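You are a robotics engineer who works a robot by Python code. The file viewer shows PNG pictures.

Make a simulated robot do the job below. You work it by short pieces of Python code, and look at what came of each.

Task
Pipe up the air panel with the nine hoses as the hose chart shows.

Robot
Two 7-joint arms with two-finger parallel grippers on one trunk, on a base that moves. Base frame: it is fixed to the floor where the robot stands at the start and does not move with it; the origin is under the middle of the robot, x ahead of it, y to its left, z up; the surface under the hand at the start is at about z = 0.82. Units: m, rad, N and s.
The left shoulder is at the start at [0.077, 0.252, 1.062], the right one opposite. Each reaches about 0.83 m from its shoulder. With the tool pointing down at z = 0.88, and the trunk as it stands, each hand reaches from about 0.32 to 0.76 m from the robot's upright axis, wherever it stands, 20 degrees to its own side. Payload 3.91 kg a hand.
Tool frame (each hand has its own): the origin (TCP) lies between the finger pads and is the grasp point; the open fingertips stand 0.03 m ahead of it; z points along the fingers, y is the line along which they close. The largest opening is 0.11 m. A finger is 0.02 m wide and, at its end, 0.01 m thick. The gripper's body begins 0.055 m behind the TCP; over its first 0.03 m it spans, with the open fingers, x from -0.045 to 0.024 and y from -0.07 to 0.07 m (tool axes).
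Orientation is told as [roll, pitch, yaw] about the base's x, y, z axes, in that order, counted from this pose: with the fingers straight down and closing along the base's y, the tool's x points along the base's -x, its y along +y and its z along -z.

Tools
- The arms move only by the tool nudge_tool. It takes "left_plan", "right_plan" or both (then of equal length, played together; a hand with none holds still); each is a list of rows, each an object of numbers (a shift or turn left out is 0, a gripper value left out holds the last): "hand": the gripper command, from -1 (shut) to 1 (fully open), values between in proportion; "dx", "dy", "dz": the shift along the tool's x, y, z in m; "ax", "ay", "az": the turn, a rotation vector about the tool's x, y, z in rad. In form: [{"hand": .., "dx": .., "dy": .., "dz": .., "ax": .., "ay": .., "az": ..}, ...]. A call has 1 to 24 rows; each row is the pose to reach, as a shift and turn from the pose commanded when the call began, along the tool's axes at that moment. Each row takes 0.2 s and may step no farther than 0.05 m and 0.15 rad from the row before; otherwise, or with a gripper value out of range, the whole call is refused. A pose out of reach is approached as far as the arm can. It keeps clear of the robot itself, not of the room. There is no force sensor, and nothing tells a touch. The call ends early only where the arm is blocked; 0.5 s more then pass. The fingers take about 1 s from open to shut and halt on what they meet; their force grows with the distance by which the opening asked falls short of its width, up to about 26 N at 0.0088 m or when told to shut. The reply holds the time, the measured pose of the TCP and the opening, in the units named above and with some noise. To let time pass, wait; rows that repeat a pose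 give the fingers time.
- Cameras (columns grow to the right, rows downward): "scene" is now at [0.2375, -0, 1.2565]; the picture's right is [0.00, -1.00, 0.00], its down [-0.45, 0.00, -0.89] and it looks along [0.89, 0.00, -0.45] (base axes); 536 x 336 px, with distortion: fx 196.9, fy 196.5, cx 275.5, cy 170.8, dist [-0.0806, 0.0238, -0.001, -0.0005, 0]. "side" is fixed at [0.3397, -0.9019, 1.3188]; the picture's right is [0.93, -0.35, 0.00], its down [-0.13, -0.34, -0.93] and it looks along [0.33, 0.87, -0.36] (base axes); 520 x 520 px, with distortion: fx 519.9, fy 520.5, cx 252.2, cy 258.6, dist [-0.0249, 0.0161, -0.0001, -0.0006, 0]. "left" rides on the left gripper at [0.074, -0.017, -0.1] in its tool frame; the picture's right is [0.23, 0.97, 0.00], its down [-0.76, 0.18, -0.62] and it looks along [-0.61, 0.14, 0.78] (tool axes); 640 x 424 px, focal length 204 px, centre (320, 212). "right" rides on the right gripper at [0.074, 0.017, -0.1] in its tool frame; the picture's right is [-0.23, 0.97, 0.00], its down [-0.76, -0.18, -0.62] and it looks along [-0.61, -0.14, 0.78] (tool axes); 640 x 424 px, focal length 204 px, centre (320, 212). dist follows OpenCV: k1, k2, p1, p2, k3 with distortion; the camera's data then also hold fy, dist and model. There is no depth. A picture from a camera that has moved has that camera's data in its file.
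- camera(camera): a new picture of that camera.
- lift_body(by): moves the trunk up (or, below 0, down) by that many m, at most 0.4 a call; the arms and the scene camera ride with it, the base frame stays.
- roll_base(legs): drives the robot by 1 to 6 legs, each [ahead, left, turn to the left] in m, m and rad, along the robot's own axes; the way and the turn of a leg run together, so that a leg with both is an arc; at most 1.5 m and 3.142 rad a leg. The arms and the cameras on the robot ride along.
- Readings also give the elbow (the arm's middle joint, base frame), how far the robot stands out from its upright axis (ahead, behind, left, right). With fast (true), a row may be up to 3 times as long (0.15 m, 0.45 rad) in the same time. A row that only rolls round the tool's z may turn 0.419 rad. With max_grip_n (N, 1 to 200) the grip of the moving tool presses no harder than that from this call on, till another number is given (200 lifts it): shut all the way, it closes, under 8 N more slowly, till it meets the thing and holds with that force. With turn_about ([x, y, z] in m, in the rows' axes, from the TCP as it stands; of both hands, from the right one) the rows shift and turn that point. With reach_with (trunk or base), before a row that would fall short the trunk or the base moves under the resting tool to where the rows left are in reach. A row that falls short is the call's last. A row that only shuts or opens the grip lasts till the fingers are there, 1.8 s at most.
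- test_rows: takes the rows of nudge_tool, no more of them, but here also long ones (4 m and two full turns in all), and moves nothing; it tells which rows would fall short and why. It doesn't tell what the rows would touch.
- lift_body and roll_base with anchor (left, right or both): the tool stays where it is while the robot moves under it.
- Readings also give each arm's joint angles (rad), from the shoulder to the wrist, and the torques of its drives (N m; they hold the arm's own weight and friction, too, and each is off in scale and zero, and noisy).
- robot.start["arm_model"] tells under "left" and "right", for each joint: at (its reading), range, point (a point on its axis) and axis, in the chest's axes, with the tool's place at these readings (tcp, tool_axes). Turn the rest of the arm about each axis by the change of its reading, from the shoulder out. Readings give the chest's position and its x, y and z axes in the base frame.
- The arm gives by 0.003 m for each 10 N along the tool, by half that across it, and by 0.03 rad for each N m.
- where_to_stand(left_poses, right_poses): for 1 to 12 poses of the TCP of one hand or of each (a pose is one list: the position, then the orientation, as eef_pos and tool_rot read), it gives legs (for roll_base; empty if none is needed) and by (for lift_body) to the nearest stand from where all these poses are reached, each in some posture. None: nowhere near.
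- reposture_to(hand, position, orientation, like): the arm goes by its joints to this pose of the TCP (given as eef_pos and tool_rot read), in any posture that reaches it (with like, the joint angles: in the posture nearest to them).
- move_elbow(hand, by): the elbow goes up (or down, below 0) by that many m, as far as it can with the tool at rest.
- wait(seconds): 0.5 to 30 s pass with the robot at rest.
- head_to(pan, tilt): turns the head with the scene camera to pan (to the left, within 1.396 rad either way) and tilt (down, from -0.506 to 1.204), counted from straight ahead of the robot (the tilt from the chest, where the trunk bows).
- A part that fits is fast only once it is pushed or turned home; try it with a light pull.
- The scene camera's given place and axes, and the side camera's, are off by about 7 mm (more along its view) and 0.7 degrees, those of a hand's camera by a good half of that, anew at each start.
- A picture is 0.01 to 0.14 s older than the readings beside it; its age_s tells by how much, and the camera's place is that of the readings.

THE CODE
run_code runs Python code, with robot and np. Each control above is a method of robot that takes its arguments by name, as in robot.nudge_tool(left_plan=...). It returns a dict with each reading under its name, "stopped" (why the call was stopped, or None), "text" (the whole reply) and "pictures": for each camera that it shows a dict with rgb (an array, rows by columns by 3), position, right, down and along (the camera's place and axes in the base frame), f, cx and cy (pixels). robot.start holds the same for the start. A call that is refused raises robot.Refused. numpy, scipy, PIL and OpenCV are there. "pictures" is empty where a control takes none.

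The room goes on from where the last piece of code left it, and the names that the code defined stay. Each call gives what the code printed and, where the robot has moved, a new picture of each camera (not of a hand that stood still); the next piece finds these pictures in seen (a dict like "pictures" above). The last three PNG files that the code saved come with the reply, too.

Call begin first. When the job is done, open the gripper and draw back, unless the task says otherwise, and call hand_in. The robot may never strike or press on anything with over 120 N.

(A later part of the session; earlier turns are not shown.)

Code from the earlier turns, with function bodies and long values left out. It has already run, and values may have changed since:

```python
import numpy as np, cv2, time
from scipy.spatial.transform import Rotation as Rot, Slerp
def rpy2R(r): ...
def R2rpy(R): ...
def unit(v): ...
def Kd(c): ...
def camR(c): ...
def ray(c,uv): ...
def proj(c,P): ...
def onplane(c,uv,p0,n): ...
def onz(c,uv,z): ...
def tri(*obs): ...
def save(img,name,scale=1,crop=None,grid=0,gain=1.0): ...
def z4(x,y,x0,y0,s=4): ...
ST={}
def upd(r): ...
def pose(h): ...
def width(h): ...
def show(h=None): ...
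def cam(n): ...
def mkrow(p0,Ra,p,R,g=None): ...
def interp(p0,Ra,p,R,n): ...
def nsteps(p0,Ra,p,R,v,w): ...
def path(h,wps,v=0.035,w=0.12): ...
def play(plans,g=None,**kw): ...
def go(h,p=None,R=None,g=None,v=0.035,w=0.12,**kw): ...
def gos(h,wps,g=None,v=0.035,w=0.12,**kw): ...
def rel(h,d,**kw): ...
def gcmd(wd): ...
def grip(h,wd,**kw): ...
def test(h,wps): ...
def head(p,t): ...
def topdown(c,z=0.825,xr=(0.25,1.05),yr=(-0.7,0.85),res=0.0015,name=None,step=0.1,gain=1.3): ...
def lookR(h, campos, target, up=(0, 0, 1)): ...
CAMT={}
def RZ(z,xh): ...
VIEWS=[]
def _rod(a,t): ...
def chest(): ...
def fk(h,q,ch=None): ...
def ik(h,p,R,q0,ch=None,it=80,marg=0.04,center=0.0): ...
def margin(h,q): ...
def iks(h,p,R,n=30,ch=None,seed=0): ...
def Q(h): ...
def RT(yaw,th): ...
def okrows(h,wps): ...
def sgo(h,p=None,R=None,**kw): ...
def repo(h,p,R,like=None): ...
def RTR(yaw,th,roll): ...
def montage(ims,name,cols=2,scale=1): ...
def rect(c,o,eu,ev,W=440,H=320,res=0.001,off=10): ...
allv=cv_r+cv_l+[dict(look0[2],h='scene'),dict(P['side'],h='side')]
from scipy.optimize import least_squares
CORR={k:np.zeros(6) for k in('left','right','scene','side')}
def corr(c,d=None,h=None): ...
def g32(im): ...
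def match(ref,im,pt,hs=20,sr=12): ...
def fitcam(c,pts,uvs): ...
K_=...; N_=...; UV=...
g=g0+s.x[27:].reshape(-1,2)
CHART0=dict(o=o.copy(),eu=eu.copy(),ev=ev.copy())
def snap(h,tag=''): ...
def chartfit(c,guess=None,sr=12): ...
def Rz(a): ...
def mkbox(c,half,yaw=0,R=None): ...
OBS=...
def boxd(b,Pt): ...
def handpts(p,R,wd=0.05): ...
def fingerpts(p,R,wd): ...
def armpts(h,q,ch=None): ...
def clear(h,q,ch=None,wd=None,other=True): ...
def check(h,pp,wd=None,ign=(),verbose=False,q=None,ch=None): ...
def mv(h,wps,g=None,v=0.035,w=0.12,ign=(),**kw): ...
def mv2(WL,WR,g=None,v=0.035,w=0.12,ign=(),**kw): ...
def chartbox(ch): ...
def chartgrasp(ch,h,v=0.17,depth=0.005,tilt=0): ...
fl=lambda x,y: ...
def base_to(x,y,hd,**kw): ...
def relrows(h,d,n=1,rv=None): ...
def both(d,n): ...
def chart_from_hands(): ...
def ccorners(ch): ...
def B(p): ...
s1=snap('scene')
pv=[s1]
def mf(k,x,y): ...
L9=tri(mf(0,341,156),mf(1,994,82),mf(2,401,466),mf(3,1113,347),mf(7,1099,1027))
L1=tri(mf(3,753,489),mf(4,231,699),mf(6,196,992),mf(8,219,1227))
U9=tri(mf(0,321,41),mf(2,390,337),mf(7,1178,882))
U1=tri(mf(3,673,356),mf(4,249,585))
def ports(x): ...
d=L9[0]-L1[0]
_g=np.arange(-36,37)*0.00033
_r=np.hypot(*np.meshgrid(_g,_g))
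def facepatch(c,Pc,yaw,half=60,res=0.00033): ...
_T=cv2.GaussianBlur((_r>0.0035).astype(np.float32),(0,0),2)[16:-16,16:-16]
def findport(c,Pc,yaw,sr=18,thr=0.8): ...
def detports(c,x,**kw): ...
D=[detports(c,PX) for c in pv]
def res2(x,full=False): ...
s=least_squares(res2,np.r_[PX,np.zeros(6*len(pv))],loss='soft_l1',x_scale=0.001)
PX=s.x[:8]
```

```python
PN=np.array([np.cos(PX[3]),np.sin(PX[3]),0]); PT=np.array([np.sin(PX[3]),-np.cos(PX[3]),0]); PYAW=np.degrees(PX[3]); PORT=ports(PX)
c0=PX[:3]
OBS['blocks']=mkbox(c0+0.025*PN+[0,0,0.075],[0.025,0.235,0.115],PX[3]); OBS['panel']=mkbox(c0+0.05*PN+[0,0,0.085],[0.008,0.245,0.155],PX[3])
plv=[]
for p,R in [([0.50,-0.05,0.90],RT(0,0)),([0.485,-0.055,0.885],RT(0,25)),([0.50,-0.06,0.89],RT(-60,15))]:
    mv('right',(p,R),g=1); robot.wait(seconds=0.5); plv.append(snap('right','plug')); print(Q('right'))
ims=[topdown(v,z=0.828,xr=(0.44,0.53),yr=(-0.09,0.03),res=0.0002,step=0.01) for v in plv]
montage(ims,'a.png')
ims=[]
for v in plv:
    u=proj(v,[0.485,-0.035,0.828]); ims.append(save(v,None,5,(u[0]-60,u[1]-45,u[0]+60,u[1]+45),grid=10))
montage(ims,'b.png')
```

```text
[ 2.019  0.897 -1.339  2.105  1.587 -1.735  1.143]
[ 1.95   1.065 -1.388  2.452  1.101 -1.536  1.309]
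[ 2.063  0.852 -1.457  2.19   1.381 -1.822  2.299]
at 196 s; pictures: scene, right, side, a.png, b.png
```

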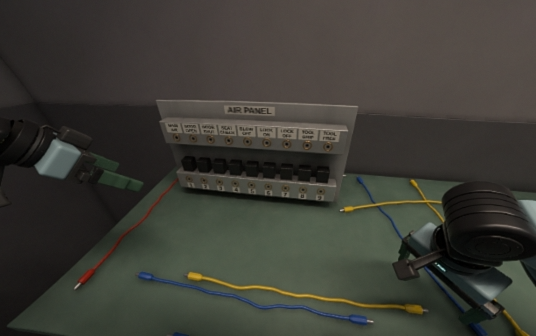

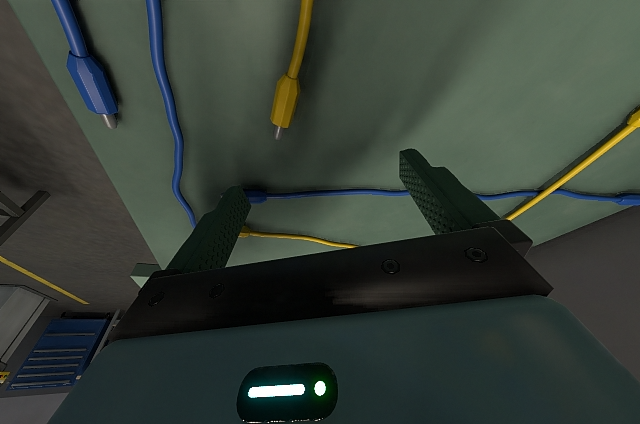

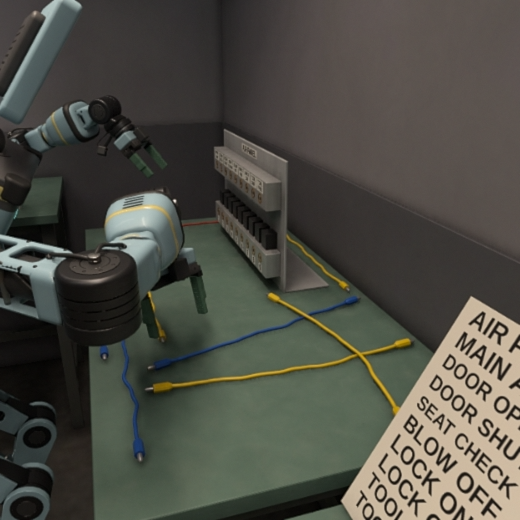

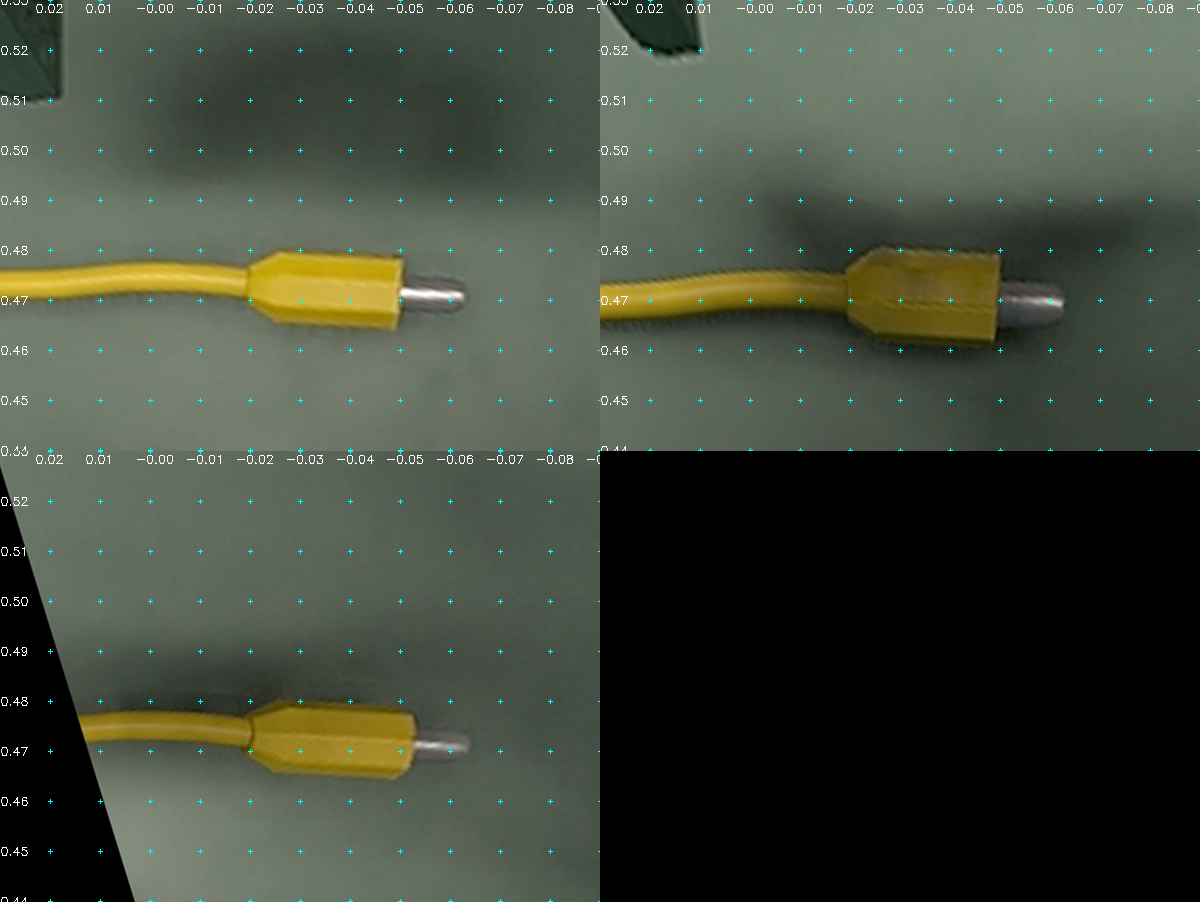

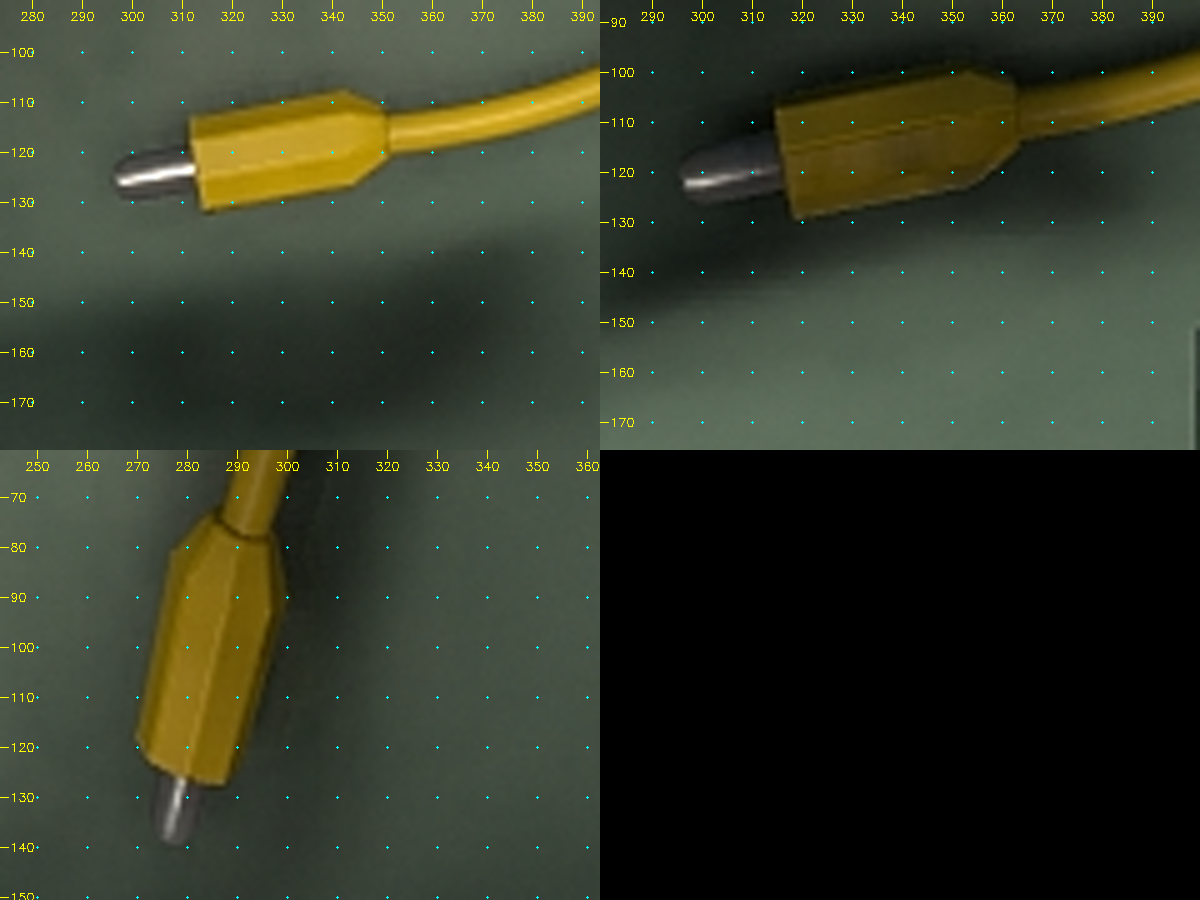

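```python
lib4 = r'''
ZT=0.8205; ZP=ZT+0.0068
def chroma(rgb,col):
    f=rgb.astype(np.float32); s=f.sum(2)+12; R,G,B=f[...,0],f[...,1],f[...,2]
    if col=='Y': return np.clip(((R-B)/s-0.10)/0.28,0,1)
    if col=='B': return np.clip(((B-R)/s-0.08)/0.25,0,1)
    return np.clip(((R-G)/s-0.02)/0.35,0,1)
_th=np.arange(16)*np.pi/8
def rings(F,a,prof):
    u=unit(np.cross(a,[0.01,0.02,1.])); v=np.cross(a,u)
    return np.concatenate([F+s*a+r*(np.cos(_th)[:,None]*u+np.sin(_th)[:,None]*v) for s,r in prof])
BODY=[(0,0.0068),(-0.024,0.0068),(-0.030,0.0037)]; STEM=[(0,0.003),(0.010,0.003),(0.013,0.002)]
def hull(c,F,a,prof): return cv2.convexHull(proj(c,rings(F,a,prof)).astype(np.float32))[:,0]
def sdf(hl,px):
    e=np.roll(hl,-1,0)-hl; n=np.stack([e[:,1],-e[:,0]],1); n/=np.linalg.norm(n,axis=1)[:,None]+1e-9
    if ((hl.mean(0)-hl)*n).sum()>0: n=-n
    return ((px[:,None]-hl[None])*n[None]).sum(2).max(1)
def adir(yaw,pit=0): return np.array([np.cos(yaw)*np.cos(pit),np.sin(yaw)*np.cos(pit),np.sin(pit)])
def fitplug(c,col,F0,yaw0,z=None,search=0.012,ysearch=25):
    z=ZP if z is None else z; A=chroma(c['rgb'],col); H,W=A.shape
    # coarse search in a rectified view
    res=0.0005; n=int((0.05+search)/res); g=np.arange(-n,n+1)*res; best=None
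    for dy in np.radians(np.arange(-ysearch,ysearch+1,5)):
        a=adir(yaw0+dy); b=np.array([-a[1],a[0],0]); U,V=np.meshgrid(g,g[n-int((0.016+search)/res):n+int((0.016+search)/res)+1])
        C0=np.array([F0[0],F0[1],z])-0.012*adir(yaw0); uv=proj(c,C0+U.reshape(-1,1)*a+V.reshape(-1,1)*b).astype(np.float32).reshape(*U.shape,2)
        im=cv2.remap(A,uv[...,0],uv[...,1],cv2.INTER_LINEAR)
        tu,tv=np.meshgrid(np.arange(-60,41)*res,np.arange(-26,27)*res)
        T=(((tu<=0.013)&(tu>-0.014)&(np.abs(tv)<0.0072))|((tu<=0)&(np.abs(tv)<0.003))).astype(np.float32)
        M=cv2.matchTemplate(im,T,cv2.TM_SQDIFF); uu=U[0,0]+(np.arange(M.shape[1])+60)*res; vv=V[0,0]+(np.arange(M.shape[0])+26)*res
        M[:,np.abs(uu)>search]=1e9; M[np.abs(vv)>search]=1e9; j,i=np.unravel_index(M.argmin(),M.shape)
        if best is None or M[j,i]<best[0]: best=(M[j,i],C0+(uu[i]+0.012)*a+vv[j]*b,yaw0+dy)
    x=np.r_[best[1][:2],best[2]]
    for it in range(2):
        F=np.r_[x[:2],z]; a=adir(x[2]); hl=hull(c,F,a,BODY); lo=np.maximum(hl.min(0)-6,0).astype(int); hi=np.minimum(hl.max(0)+6,[W-1,H-1]).astype(int)
        px=np.stack(np.meshgrid(np.arange(lo[0],hi[0]+1),np.arange(lo[1],hi[1]+1)),-1).reshape(-1,2).astype(float)
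        m=(np.abs(sdf(hl,px))<3)&(sdf(hull(c,F,a,[(-0.028,0.0045),(-0.045,0.008)]),px)>0.5)&(sdf(hull(c,F,a,STEM),px)>-0.0 if (c['position']-F)@a>0.0 else True); px=px[m]
        val=A[px[:,1].astype(int),px[:,0].astype(int)]
        f=lambda x: 1/(1+np.exp(sdf(hull(c,np.r_[x[:2],z],adir(x[2]),BODY),px)/0.45))-val
        s=least_squares(f,x,x_scale=[0.001,0.001,0.05],diff_step=None,jac='3-point',loss='soft_l1',f_scale=0.3,max_nfev=20) if False else lsq(f,x,[0.0002,0.0002,0.01]); x=s[0]
    return np.r_[x[:2],z],x[2],s[1]
def lsq(f,x,h,it=12,lam=1e-3):
    x=np.array(x,float); h=np.array(h,float)
    for _ in range(it):
        r=f(x); w=1/np.sqrt(1+(r/0.35)**2); J=np.stack([(f(x+np.eye(len(x))[i]*h[i])-f(x-np.eye(len(x))[i]*h[i]))/2 for i in range(len(x))],1)*w[:,None]
        d=-np.linalg.solve(J.T@J+lam*np.eye(len(x)),J.T@(r*w)); d=d*min(1,4/max(np.abs(d).max(),1e-9)); x=x+d*h
        if np.abs(d).max()<0.05: break
    return x,float(np.sqrt(np.mean(f(x)**2)))
def overlay(c,F,a,half=45,scale=5,pts=(),flip=None,gain=1.3,centre=None):
    u=proj(c,F-0.008*a if centre is None else centre); x0,y0=max(0,int(u[0]-half)),max(0,int(u[1]-half))
    im=save(c,None,scale,(x0,y0,x0+2*half,y0+2*half),gain=gain); T=lambda q:np.round(((np.array(q)-[x0,y0]+.5)*scale-.5)*8).astype(np.int32)
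    for prof in(BODY,STEM):
        for q in T(densify(hull(c,F,a,prof),8/scale)): cv2.circle(im,tuple(int(v) for v in q),6,(255,0,255),-1,cv2.LINE_AA,3)
    for p in pts: cv2.drawMarker(im,tuple(int(v)//8 for v in T(proj(c,p))),(0,255,255),0,9,1)
    if flip if flip is not None else c['h'] in('left','right'): im=im[::-1,::-1]
    return im
def densify(hl,step):
    hl=np.r_[hl,hl[:1]]; s=np.r_[0,np.cumsum(np.linalg.norm(np.diff(hl,axis=0),axis=1))]; t=np.arange(0,s[-1],step)
    return np.stack([np.interp(t,s,hl[:,0]),np.interp(t,s,hl[:,1])],1)
'''
open('lib4.py','w').write(lib4); exec(lib4)
ims=[]
for v in plv:
    t0=time.time(); F,yw,e=fitplug(v,'Y',[0.475,-0.045],np.radians(-90)); print(F,np.degrees(yw),e,time.time()-t0); ims.append(overlay(v,F,adir(yw),scale=4))
montage(ims,'a.png',3)
mv('right',[([0.5,-0.06,0.98],RT(-30,15)),([0.52,-0.25,1.06],RT(10,35))])
head(0,0.95); s1=snap('scene'); topdown(s1,z=0.825,xr=(0.3,1.0),yr=(-0.5,0.75),res=0.001,step=0.05,name='b.png');
```

```text
[ 0.4715 -0.0494  0.8273] -93.06312136470748 0.16487523109313318 0.3450157642364502
[ 0.4698 -0.0493  0.8273] -93.00934355988531 0.13380933480443902 0.2896730899810791
[ 0.4718 -0.0491  0.8273] -93.11783404462169 0.1717419569691081 0.3428304195404053
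at 200 s; pictures: scene, right, side, a.png, b.png
```

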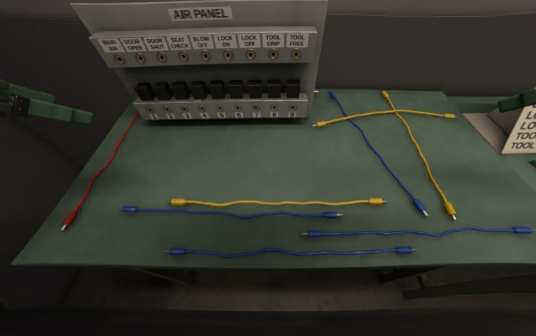

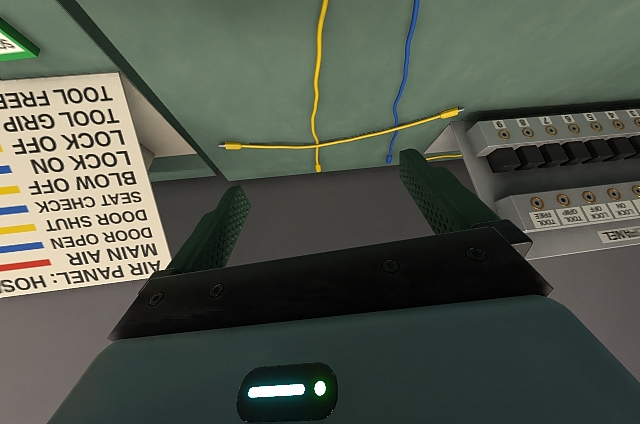

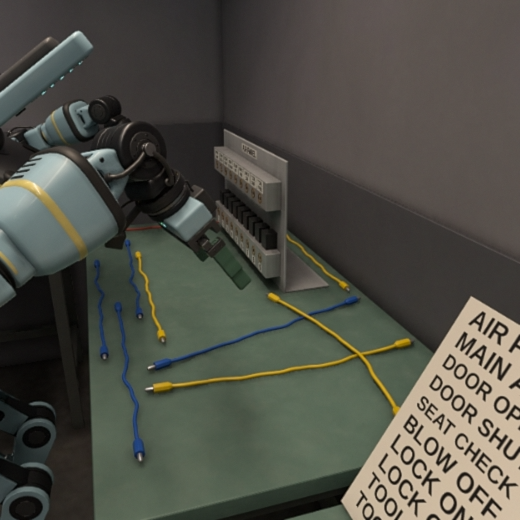

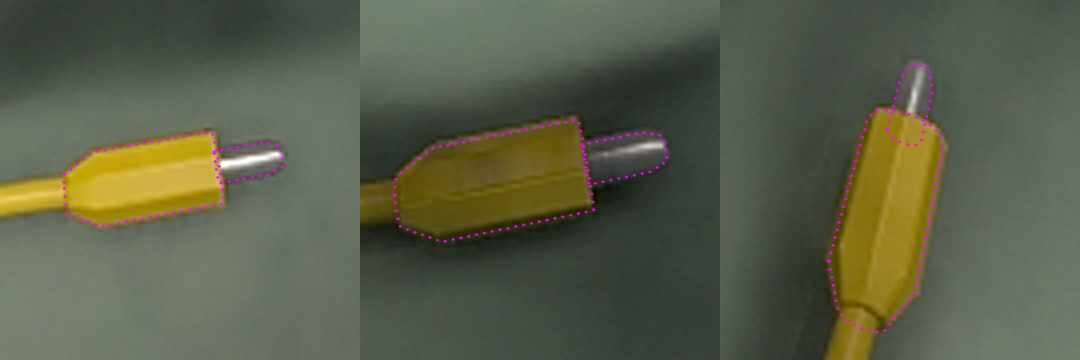

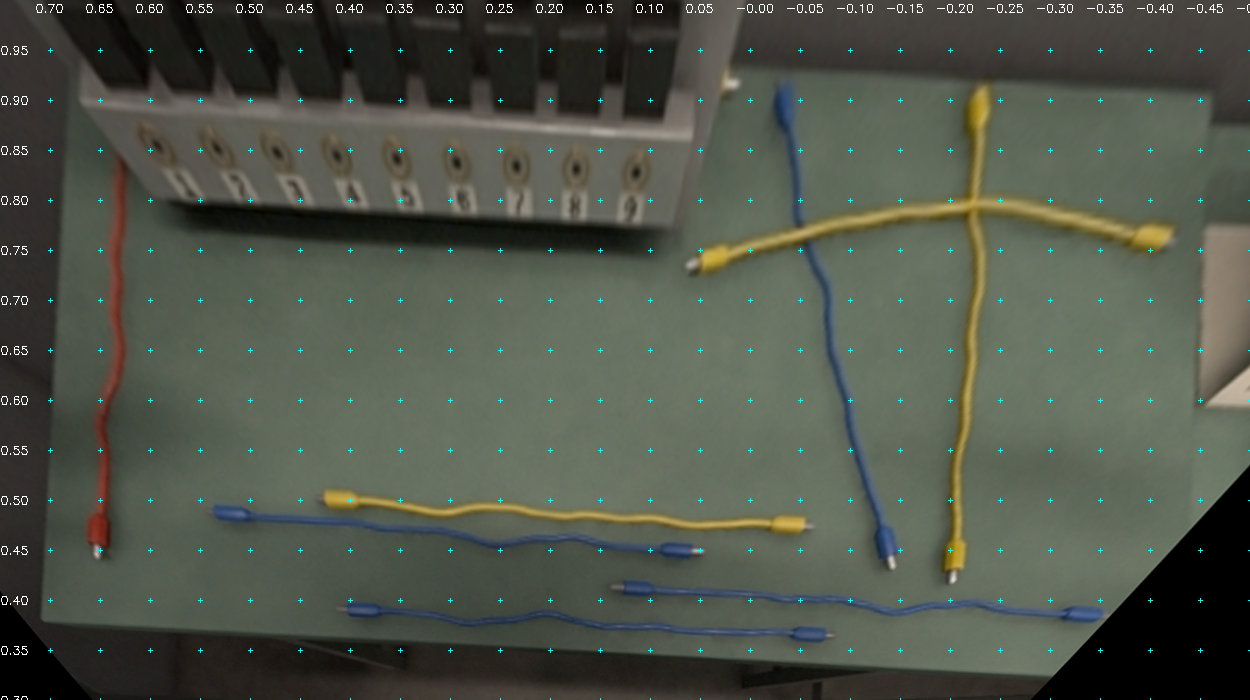

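```python
def rawc(c):
    o=dict(c)
    if 'raw' in c: o.update(c['raw']); o.pop('corrected',None)
    return o
def orth(R): U,_,Vt=np.linalg.svd(R); return U@Vt
for h in('left','right'):
    vs=[rawc(v) for v in VIEWS if v['h']==h and 'tp' in v]
    tp=np.array([v['tR'].T@(v['position']-v['tp']) for v in vs]); RR=Rot.from_matrix([orth(v['tR'].T@camR(v)) for v in vs])
    CAMT[h]=(tp.mean(0),RR.mean().as_matrix()); print(h,len(vs),tp.mean(0),tp.std(0),(RR.mean().inv()*RR).as_rotvec().std(0)); print(CAMT[h][1])
# observations: chart views and panel views
_r,C_,pl__=None,None,None
gch=g.copy() if g.shape==(90,2) else None
chv=[(rawc(c),gch[N_[K_==k]],UV[K_==k]) for k,c in enumerate(allv[:13])]
pav=[(rawc(c),list(d),np.array(list(d.values()))) for c,d in zip(pv,D) if c['h'] in('left','right')]
def camfromtool(c,p,R):
    o=dict(c); o['position']=p+R@CAMT[c['h']][0]; o['right'],o['down'],o['along']=(R@CAMT[c['h']][1]).T; return o
def dpose(c,c2): return np.r_[camR(c2).T@(c['position']-c2['position']),Rot.from_matrix(orth(camR(c2).T@camR(c))).as_rotvec()]
def pnp(c,Pw,uv):
    s=least_squares(lambda d:(proj(corr(c,d),Pw)-uv).ravel(),CORR[c['h']],x_scale=0.001,loss='soft_l1',f_scale=0.2); return corr(c,s.x)
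PORT=ports(PX)
for h in('left','right'):
    E1=[];E2=[]
    for c,a,uv in chv+pav:
        if c['h']!=h: continue
        if isinstance(a,list):
            if min(a)>8 or max(a)<9: continue
            Pw=PORT[a]
        else: Pw=CHART0['o']+a[:,:1]*CHART0['eu']+a[:,1:]*CHART0['ev']
        ct=pnp(c,Pw,uv); E1.append(dpose(ct,c)); E2.append(dpose(ct,camfromtool(c,c['tp'],c['tR'])))
    E1=np.array(E1);E2=np.array(E2); print(h,len(E1),'cam',E1.mean(0),E1.std(0)); print('   tool',E2.mean(0),E2.std(0)); print('   avg',((E1+E2)/2).std(0), CORR[h])
```

```text
left 11 [ 0.0737 -0.0184 -0.1008] [0.0005 0.0008 0.0008] [0.0019 0.0031 0.001 ]
[[ 0.2274 -0.7622 -0.6061]
 [ 0.9738  0.1777  0.1418]
 [-0.0004 -0.6225  0.7826]]
right 24 [ 0.0737  0.0159 -0.101 ] [0.0009 0.0008 0.001 ] [0.0014 0.0024 0.0014]
[[-0.2269 -0.7618 -0.6068]
 [ 0.9739 -0.1778 -0.141 ]
 [-0.0005 -0.623   0.7823]]
left 8 cam [-0.0064 -0.0037  0.007   0.0032  0.01    0.0022] [0.0007 0.0009 0.0004 0.0022 0.0022 0.0017]
   tool [-0.0061 -0.0038  0.0069  0.0034  0.0104  0.0021] [0.0011 0.0009 0.0008 0.0025 0.0043 0.0021]
   avg [0.0008 0.0008 0.0005 0.0022 0.0031 0.0019] [-0.0065 -0.0039  0.0068  0.0027  0.0107  0.003 ]
right 11 cam [0.0001 0.0001 0.0046 0.0004 0.0086 0.0006] [0.0005 0.0005 0.0006 0.0018 0.0013 0.0015]
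   tool [-0.      0.0001  0.005   0.0007  0.0083  0.0006] [0.0007 0.0009 0.0004 0.0022 0.0019 0.0021]
   avg [0.0006 0.0005 0.0003 0.0018 0.0012 0.0016] [ 0.0002 -0.0013  0.0039 -0.0043  0.0086 -0.0002]
at 200 s; pictures: none, as the robot has not moved
```

```python
CORR['left']=np.array([-0.0064,-0.0037,0.007,0.0032,0.010,0.0022]); CORR['right']=np.array([0.0001,0.0001,0.0046,0.0004,0.0086,0.0006])
CAMT['left']=(np.array([0.074,-0.017,-0.1]),CAMT['left'][1]); CAMT['right']=(np.array([0.074,0.017,-0.1]),CAMT['right'][1])
def toolcam(h,rgb):
    c=dict(h=h,rgb=rgb,f=203.8,cx=320.,cy=212.,position=CAMT[h][0]); c['right'],c['down'],c['along']=CAMT[h][1].T; return corr(c)
ims=[]
for h,v in(('right',plv[0]),('left',pv[6])):
    c=toolcam(h,v['rgb'])
    for s_ in(-1,1):
        pts=[[x,s_*(0.055+t),z] for x in(-0.01,0.01) for t,z in((0,0.03),(0.01,0.03),(0,0.0))]
        u=proj(c,[0,s_*0.058,0.018]); x0,y0=int(u[0]-35),int(u[1]-35); im=save(c,None,8,(x0,y0,x0+70,y0+70),gain=1.8,grid=10)
        for p in proj(c,pts): cv2.drawMarker(im,tuple(int(q) for q in (p-[x0,y0]+.5)*8),(255,0,255),0,11,1)
        ims.append(im)
montage(ims,'a.png')
```

```text
at 200 s; pictures: a.png
```

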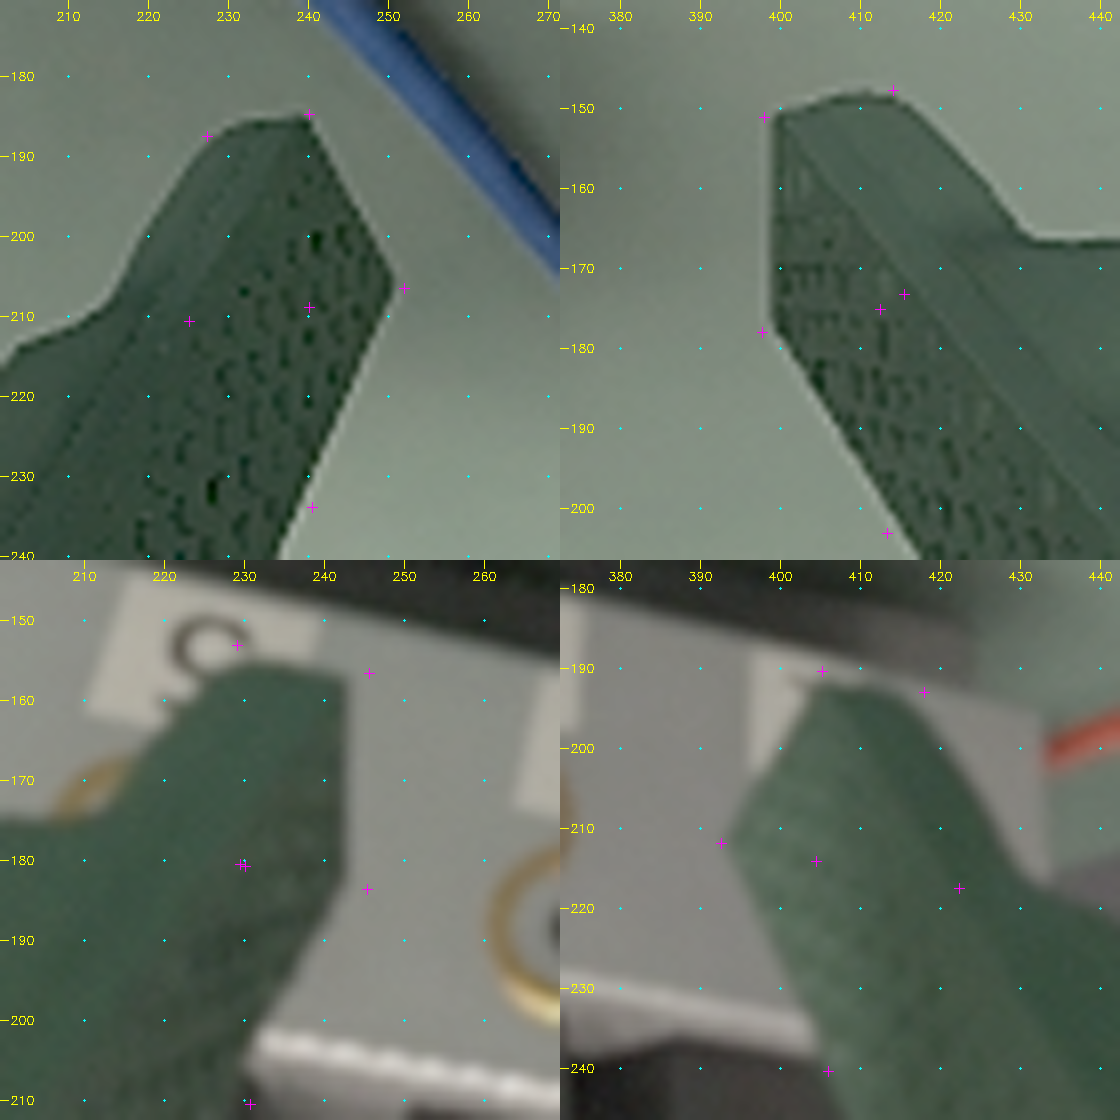

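```python
CAMT['left']=(np.array([0.074,-0.01615,-0.1]),CAMT['left'][1])
lib5 = r'''
TH=30.0; FWD=0.027
def toolpose(c):
    h=c['h']; r=c['raw']; R=orth(np.array([r['right'],r['down'],r['along']]).T)@CAMT[h][1].T
    return np.array(r['position'])-R@CAMT[h][0],R
def grasppose(F,yaw,th=None,gap=0.0004,fwd=None):
    th=TH if th is None else th; t=np.radians(th); a=adir(yaw)
    fwd=(0.01*np.cos(t)+0.03*np.sin(t)+0.0033) if fwd is None else fwd
    p=np.array(F)-fwd*a; p[2]=ZT+gap+0.01*abs(np.sin(t))+0.03*np.cos(t); return p,RT(np.degrees(yaw),th)
def rmove(h,cur,tgt,v=0.015,w=0.1,g=None,extra=0,**kw):
    pp=interp(cur[0],cur[1],tgt[0],tgt[1],nsteps(cur[0],cur[1],tgt[0],tgt[1],v,w)); pp+=[pp[-1]]*extra
    return upd(robot.nudge_tool(**{h+'_plan':[mkrow(cur[0],cur[1],p,R,g) for p,R in pp]},**kw))
def nud(h,d,n=1,rv=None,**kw): return upd(robot.nudge_tool(**{h+'_plan':relrows(h,d,n,rv)},**kw))
UP=np.array([0,0,1.])
def hover(h,col,F0,yaw0,th=None,op=0.026,hz=0.045,via=(),search=0.012):
    p,R=grasppose(np.r_[F0[:2],ZP],np.radians(yaw0),th)
    mv(h,list(via)+[(p+hz*UP,R)],g=gcmd(op))
    c=snap(h,'hover'); F,yw,e=fitplug(c,col,F0,np.radians(yaw0),search=search); print('plug',F,round(np.degrees(yw),1),'err',round(e,2),'q',Q(h))
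    return c,F,yw
'''
open('lib5.py','w').write(lib5); exec(lib5)
mv('left',[([0.55,0.48,1.0],RT(20,30))],g=gcmd(0.03))
c,F,yw=hover('left','Y',[0.502,0.423],87,op=0.024,via=[([0.52,0.42,0.95],RT(70,30))])
save(overlay(c,F,adir(yw),half=80,scale=4),'a.png')
```

```text
plug [0.5013 0.4206 0.8273] 85.3 err 0.19 q [ 2.595  0.538 -2.112  2.117  1.719 -1.653  3.014]
at 205 s; pictures: scene, left, side, a.png
```

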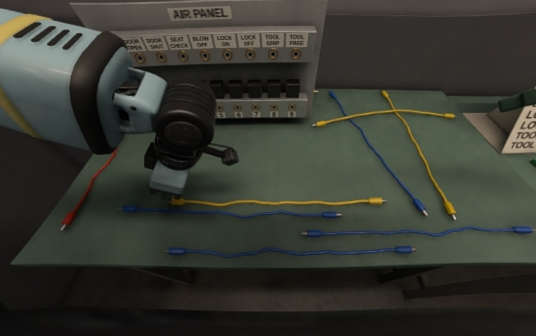

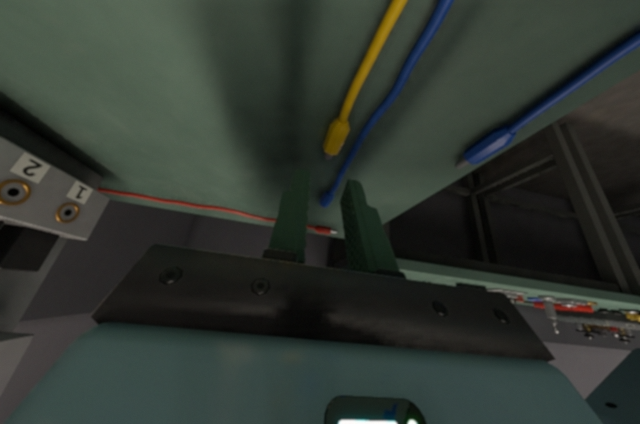

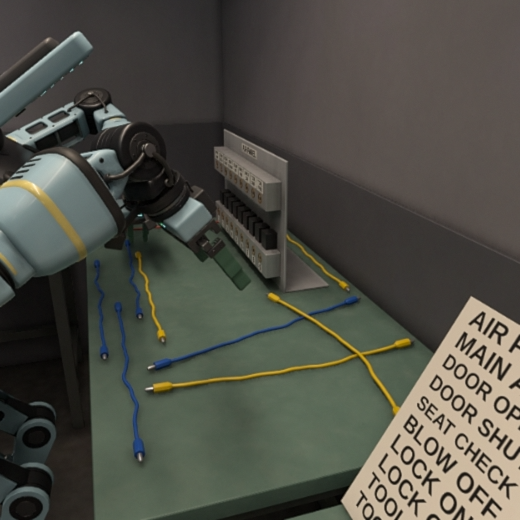

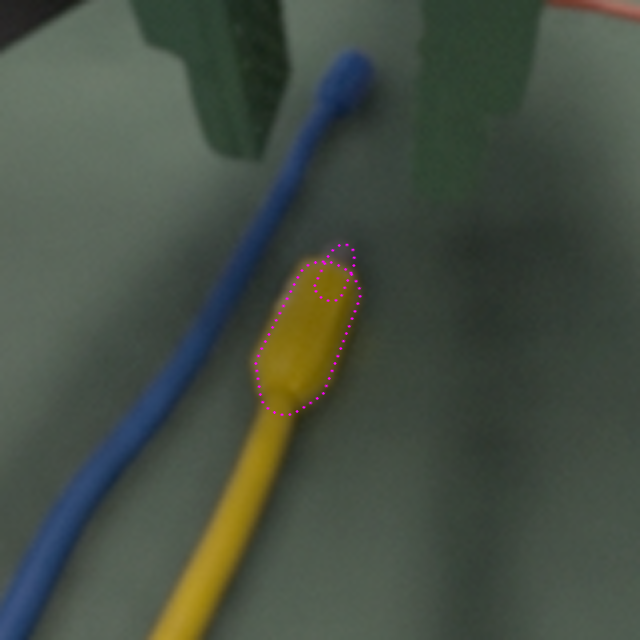

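```python
def descend(h,col,c,F,yw,th=None,side=0.0,fwd=None):
    b=np.array([-np.sin(yw),np.cos(yw),0])
    p,R=grasppose(F+side*b,yw,th,fwd=fwd); rmove(h,toolpose(c),(p+0.012*UP,R))
    c=snap(h,'low'); F2,yw2,e=fitplug(c,col,F,yw,search=0.004,ysearch=5); print('plug',F2,round(np.degrees(yw2),1),'err',round(e,2))
    if np.linalg.norm(F2-F)<0.004 and e<0.3: F=(F+2*F2)/3; yw=(yw+yw2)/2
    p,R=grasppose(F+side*b,yw,th,fwd=fwd); t0=np.array(ST[h+'_joint torques']); rmove(h,toolpose(c),(p,R),v=0.006)
    c2=snap(h,'down'); print('at',toolpose(c2)[0]-p,pose(h)[0]-p,'dtorque',np.array(ST[h+'_joint torques'])-t0)
    return c2,F,yw
c2,F,yw=descend('left','Y',c,F,yw,side=-0.001)
print(grip('left',0.0)); c3=snap('left','gripped'); print(toolpose(c3)[0],ST['left_joint torques'])
nud('left',[0,0,0.04],4); c4=snap('left','lifted'); print(width('left'))
p3,R3=toolpose(c3); p4,R4=toolpose(c4); Ft=R3.T@(F-p3); Ft[1]=0; at=np.array([-np.cos(np.radians(TH)),0,np.sin(np.radians(TH))]); print(Ft)
montage([overlay(c2,F,adir(yw),half=40),overlay(c3,p3+R3@Ft,R3@at,half=40),overlay(c4,p4+R4@Ft,R4@at,half=40)],'a.png',3)
```

```text
plug [0.499  0.4218 0.8273] 86.8 err 0.23
at [-0.0002 -0.0016  0.0036] [-0.0002  0.0005  0.0035] dtorque [-3.82 -0.86 -1.19 -0.54 -0.09  2.03  0.18]
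0.0133
[0.495  0.3931 0.8561] [11.4, 1.21, 4.91, -6.18, -1.64, 1.9, 0.29]
0.0132
[-0.0101  0.      0.0392]
at 209 s; pictures: scene, left, side, a.png
```

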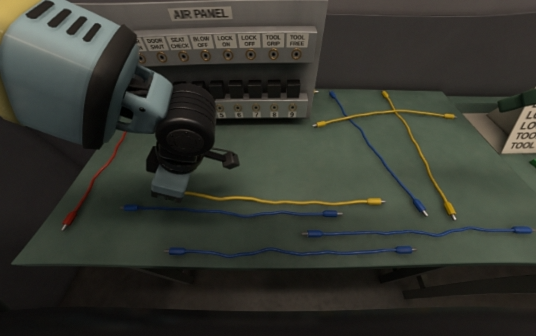

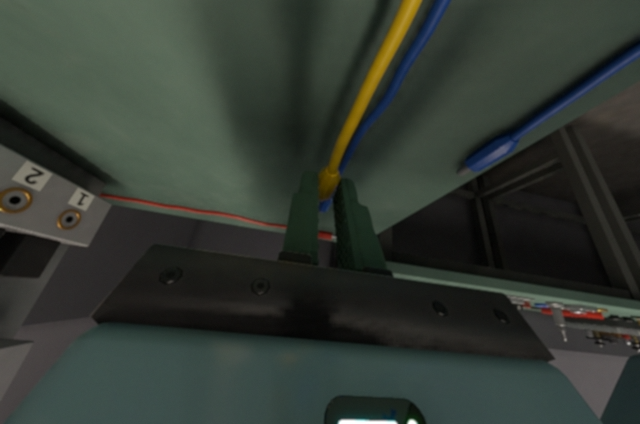

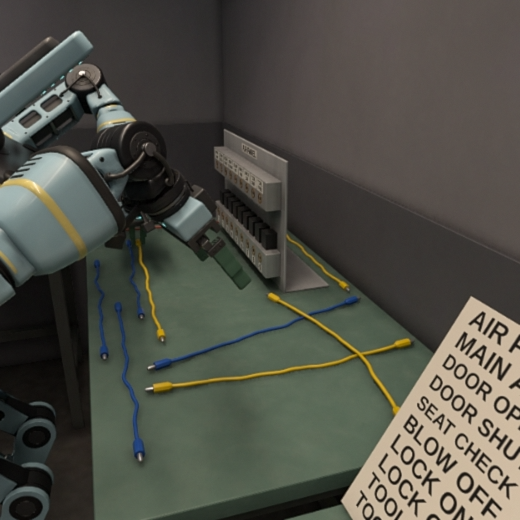

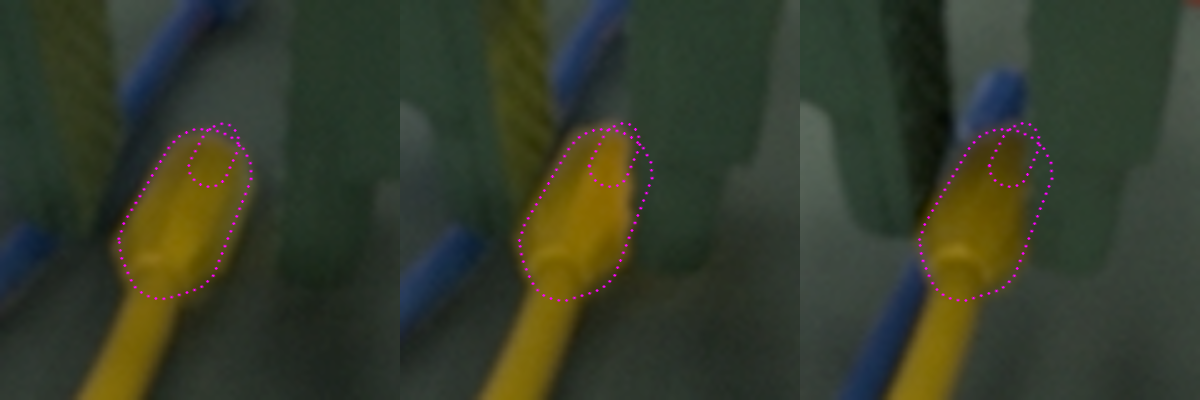

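```python
p,R=grasppose(np.array([0.63,0.47,ZP]),np.radians(30),gap=0.0045)
mv('left',[(p+0.05*UP,R)],v=0.025); s1=snap('scene'); show('left')
c=snap('left'); rmove('left',toolpose(c),(p,R),v=0.012); c1=snap('left')
grip('left',0.03); c2=snap('left'); nud('left',[0,0,0.045],3); c3=snap('left')
F,yw,e=fitplug(c3,'Y',[0.63,0.47],np.radians(30),search=0.02,ysearch=50); print(F,np.degrees(yw),e)
montage([overlay(c,F,adir(yw),half=60,scale=3) for c in(c1,c2,c3)],'a.png',3)
save(s1,'b.png',2)
```

```text
left [0.6066, 0.4564, 0.9086] [0.001, -0.524, 0.518] w 0.0132 q [2.55, 0.894, -2.065, 2.122, 1.194, -1.417, 1.834] elbow [0.3904, 0.6738, 1.1486]
[0.6256 0.4825 0.8273] 47.480046492560454 0.17506537772258768
at 214 s; pictures: scene, left, side, a.png, b.png
```

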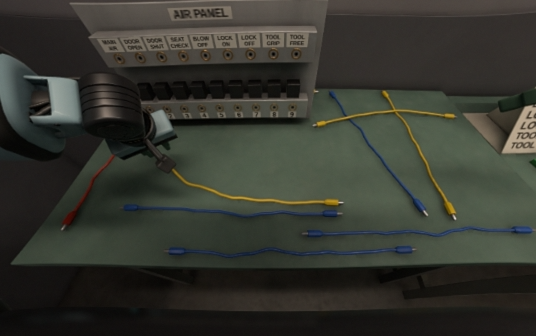

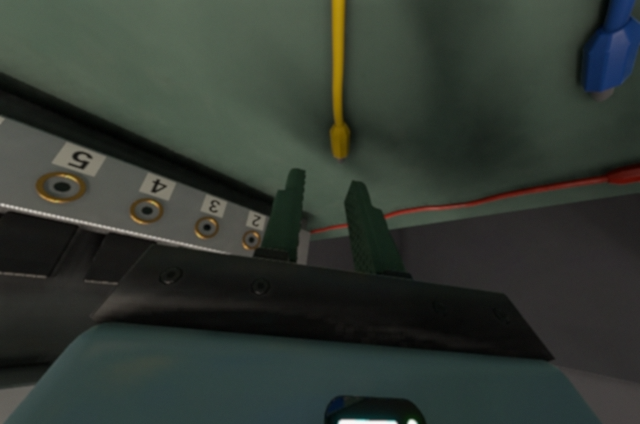

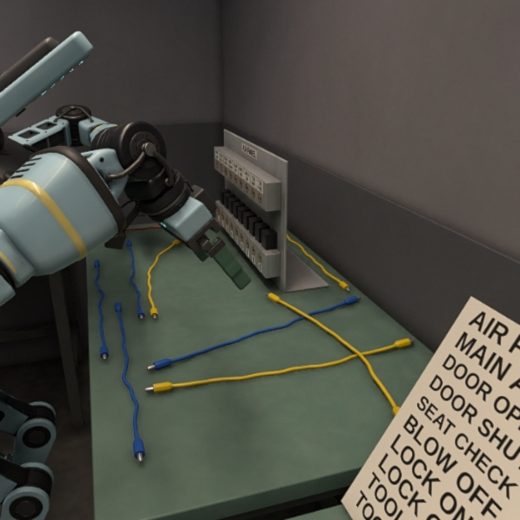

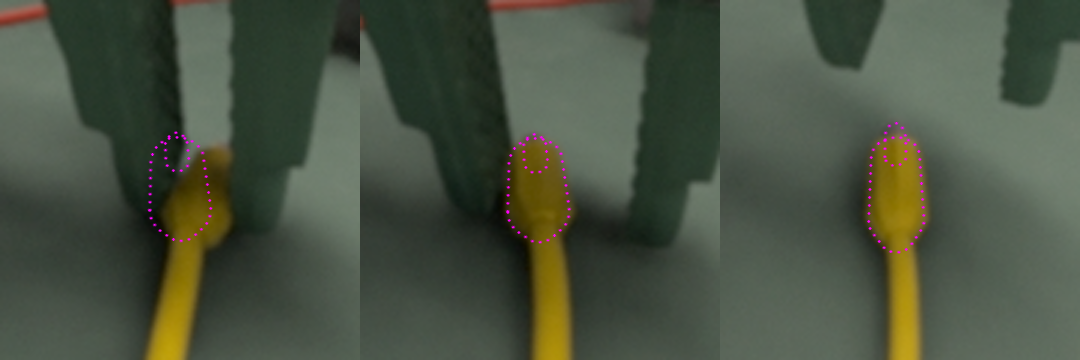

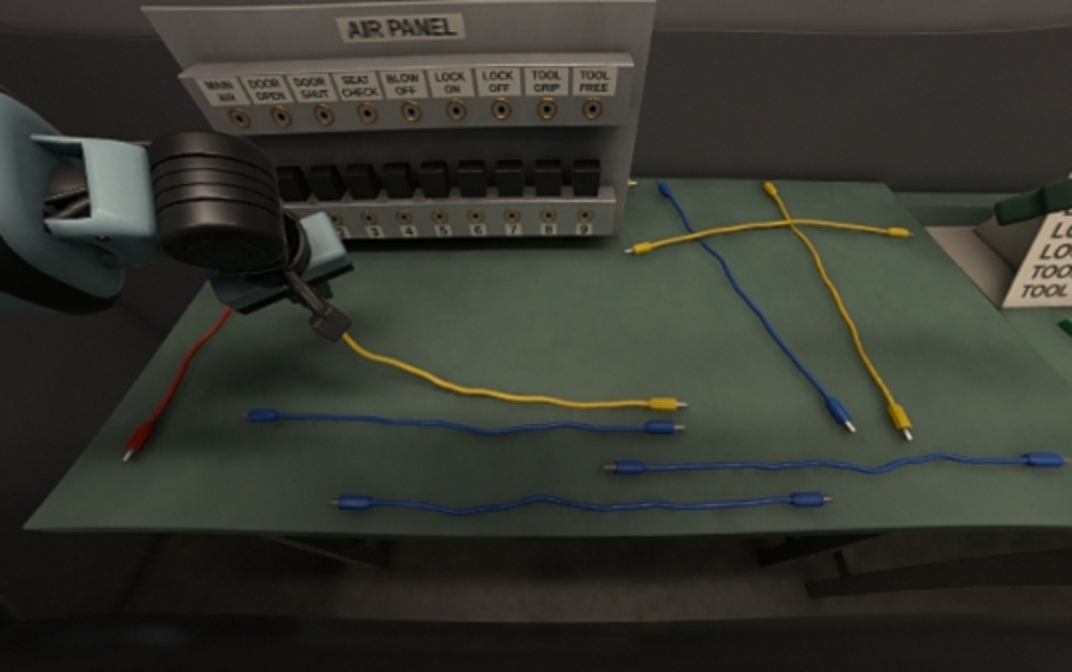

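```python
c,F,yw=hover('left','Y',F,np.degrees(yw),op=0.028)
c2,F,yw=descend('left','Y',c,F,yw)
print(grip('left',0.0)); c3=snap('left','gripped'); print(toolpose(c3)[0],ST['left_joint torques'])
nud('left',[0,0,0.05],4); c4=snap('left','lifted'); print(width('left'))
p3,R3=toolpose(c3); p4,R4=toolpose(c4); Ft=R3.T@(F-p3); print(Ft); Ft[1]=0
montage([overlay(c2,F,adir(yw),half=40),overlay(c3,p3+R3@Ft,R3@at,half=40),overlay(c4,p4+R4@Ft,R4@at,half=40)],'a.png',3)
```

```text
plug [0.6256 0.4823 0.8273] 47.9 err 0.19 q [ 2.52   0.82  -2.059  2.035  1.262 -1.536  2.103]
plug [0.6263 0.4811 0.8273] 47.5 err 0.18
at [ 0.0001 -0.0004  0.0003] [0.0002 0.001  0.0007] dtorque [ 0.55 -0.64 -0.14  0.48 -0.04 -0.04  0.11]
0.0135
[0.6084 0.4618 0.8524] [14.82, -0.23, 8.0, -1.71, -0.34, -0.29, 0.07]
0.0002
[-0.0106  0.0004  0.0349]
at 219 s; pictures: scene, left, side, a.png
```

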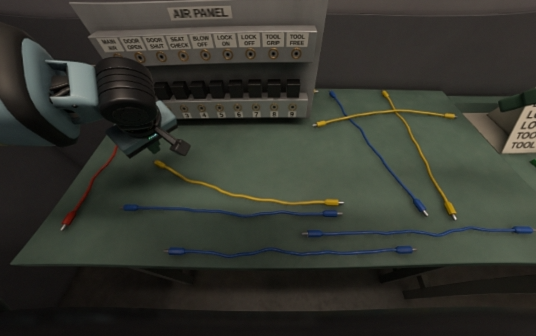

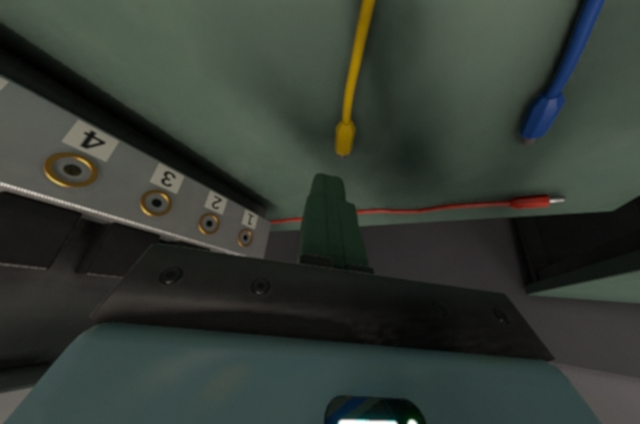

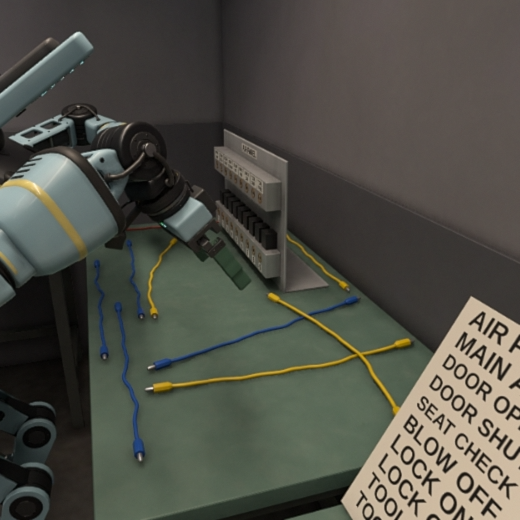

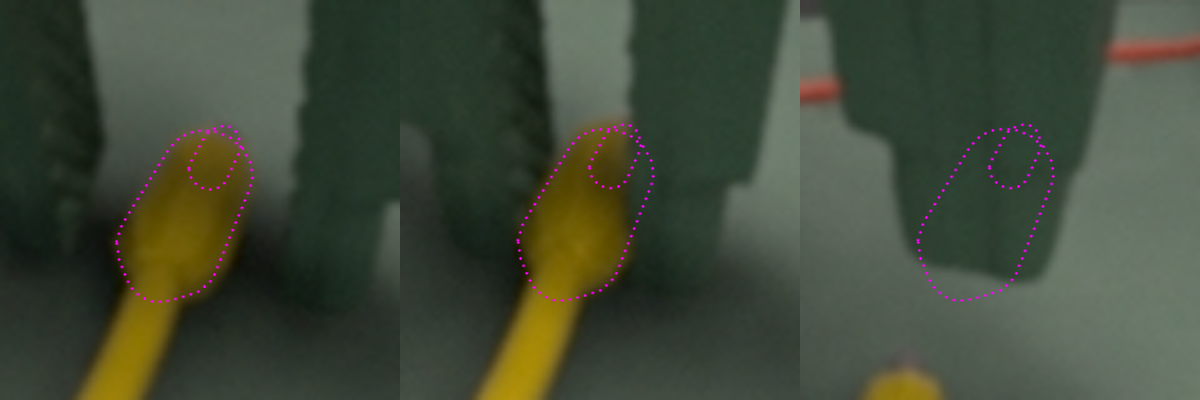

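```python
F5,yw5,e=fitplug(c4,'Y',F,yw,search=0.02,ysearch=50); print(F,np.degrees(yw),F5,np.degrees(yw5),e)
def fingers_on(c,w,im,x0,y0,scale):
    p,R=toolpose(c)
    for s_ in(-1,1):
        pts=np.array([[0.01,s_*w/2,0.0],[0.01,s_*w/2,0.03],[-0.01,s_*w/2,0.03],[-0.01,s_*w/2,0.0]])@R.T+p
        cv2.polylines(im,[np.round((proj(c,pts)-[x0,y0]+.5)*scale).astype(np.int32)],False,(0,255,255),1)
    return im
ims=[]
old=[v for v in VIEWS if v['tag']=='gripped'][0]; old2=[v for v in VIEWS if v['tag']=='lifted'][0]
for c_,w in((c2,0.028),(c3,0.0135),(old,0.0133),(old2,0.0132)):
    im=save(c_,None,8,(290,150,365,215),gain=2.0); ims.append(fingers_on(c_,w,im,290,150,8)[::-1,::-1])
montage(ims,'a.png',2)
```

```text
[0.626  0.4815 0.8273] 47.71178637748381 [0.6172 0.492  0.8273] 60.45535010223687 0.1713530175577265
at 219 s; pictures: a.png
```

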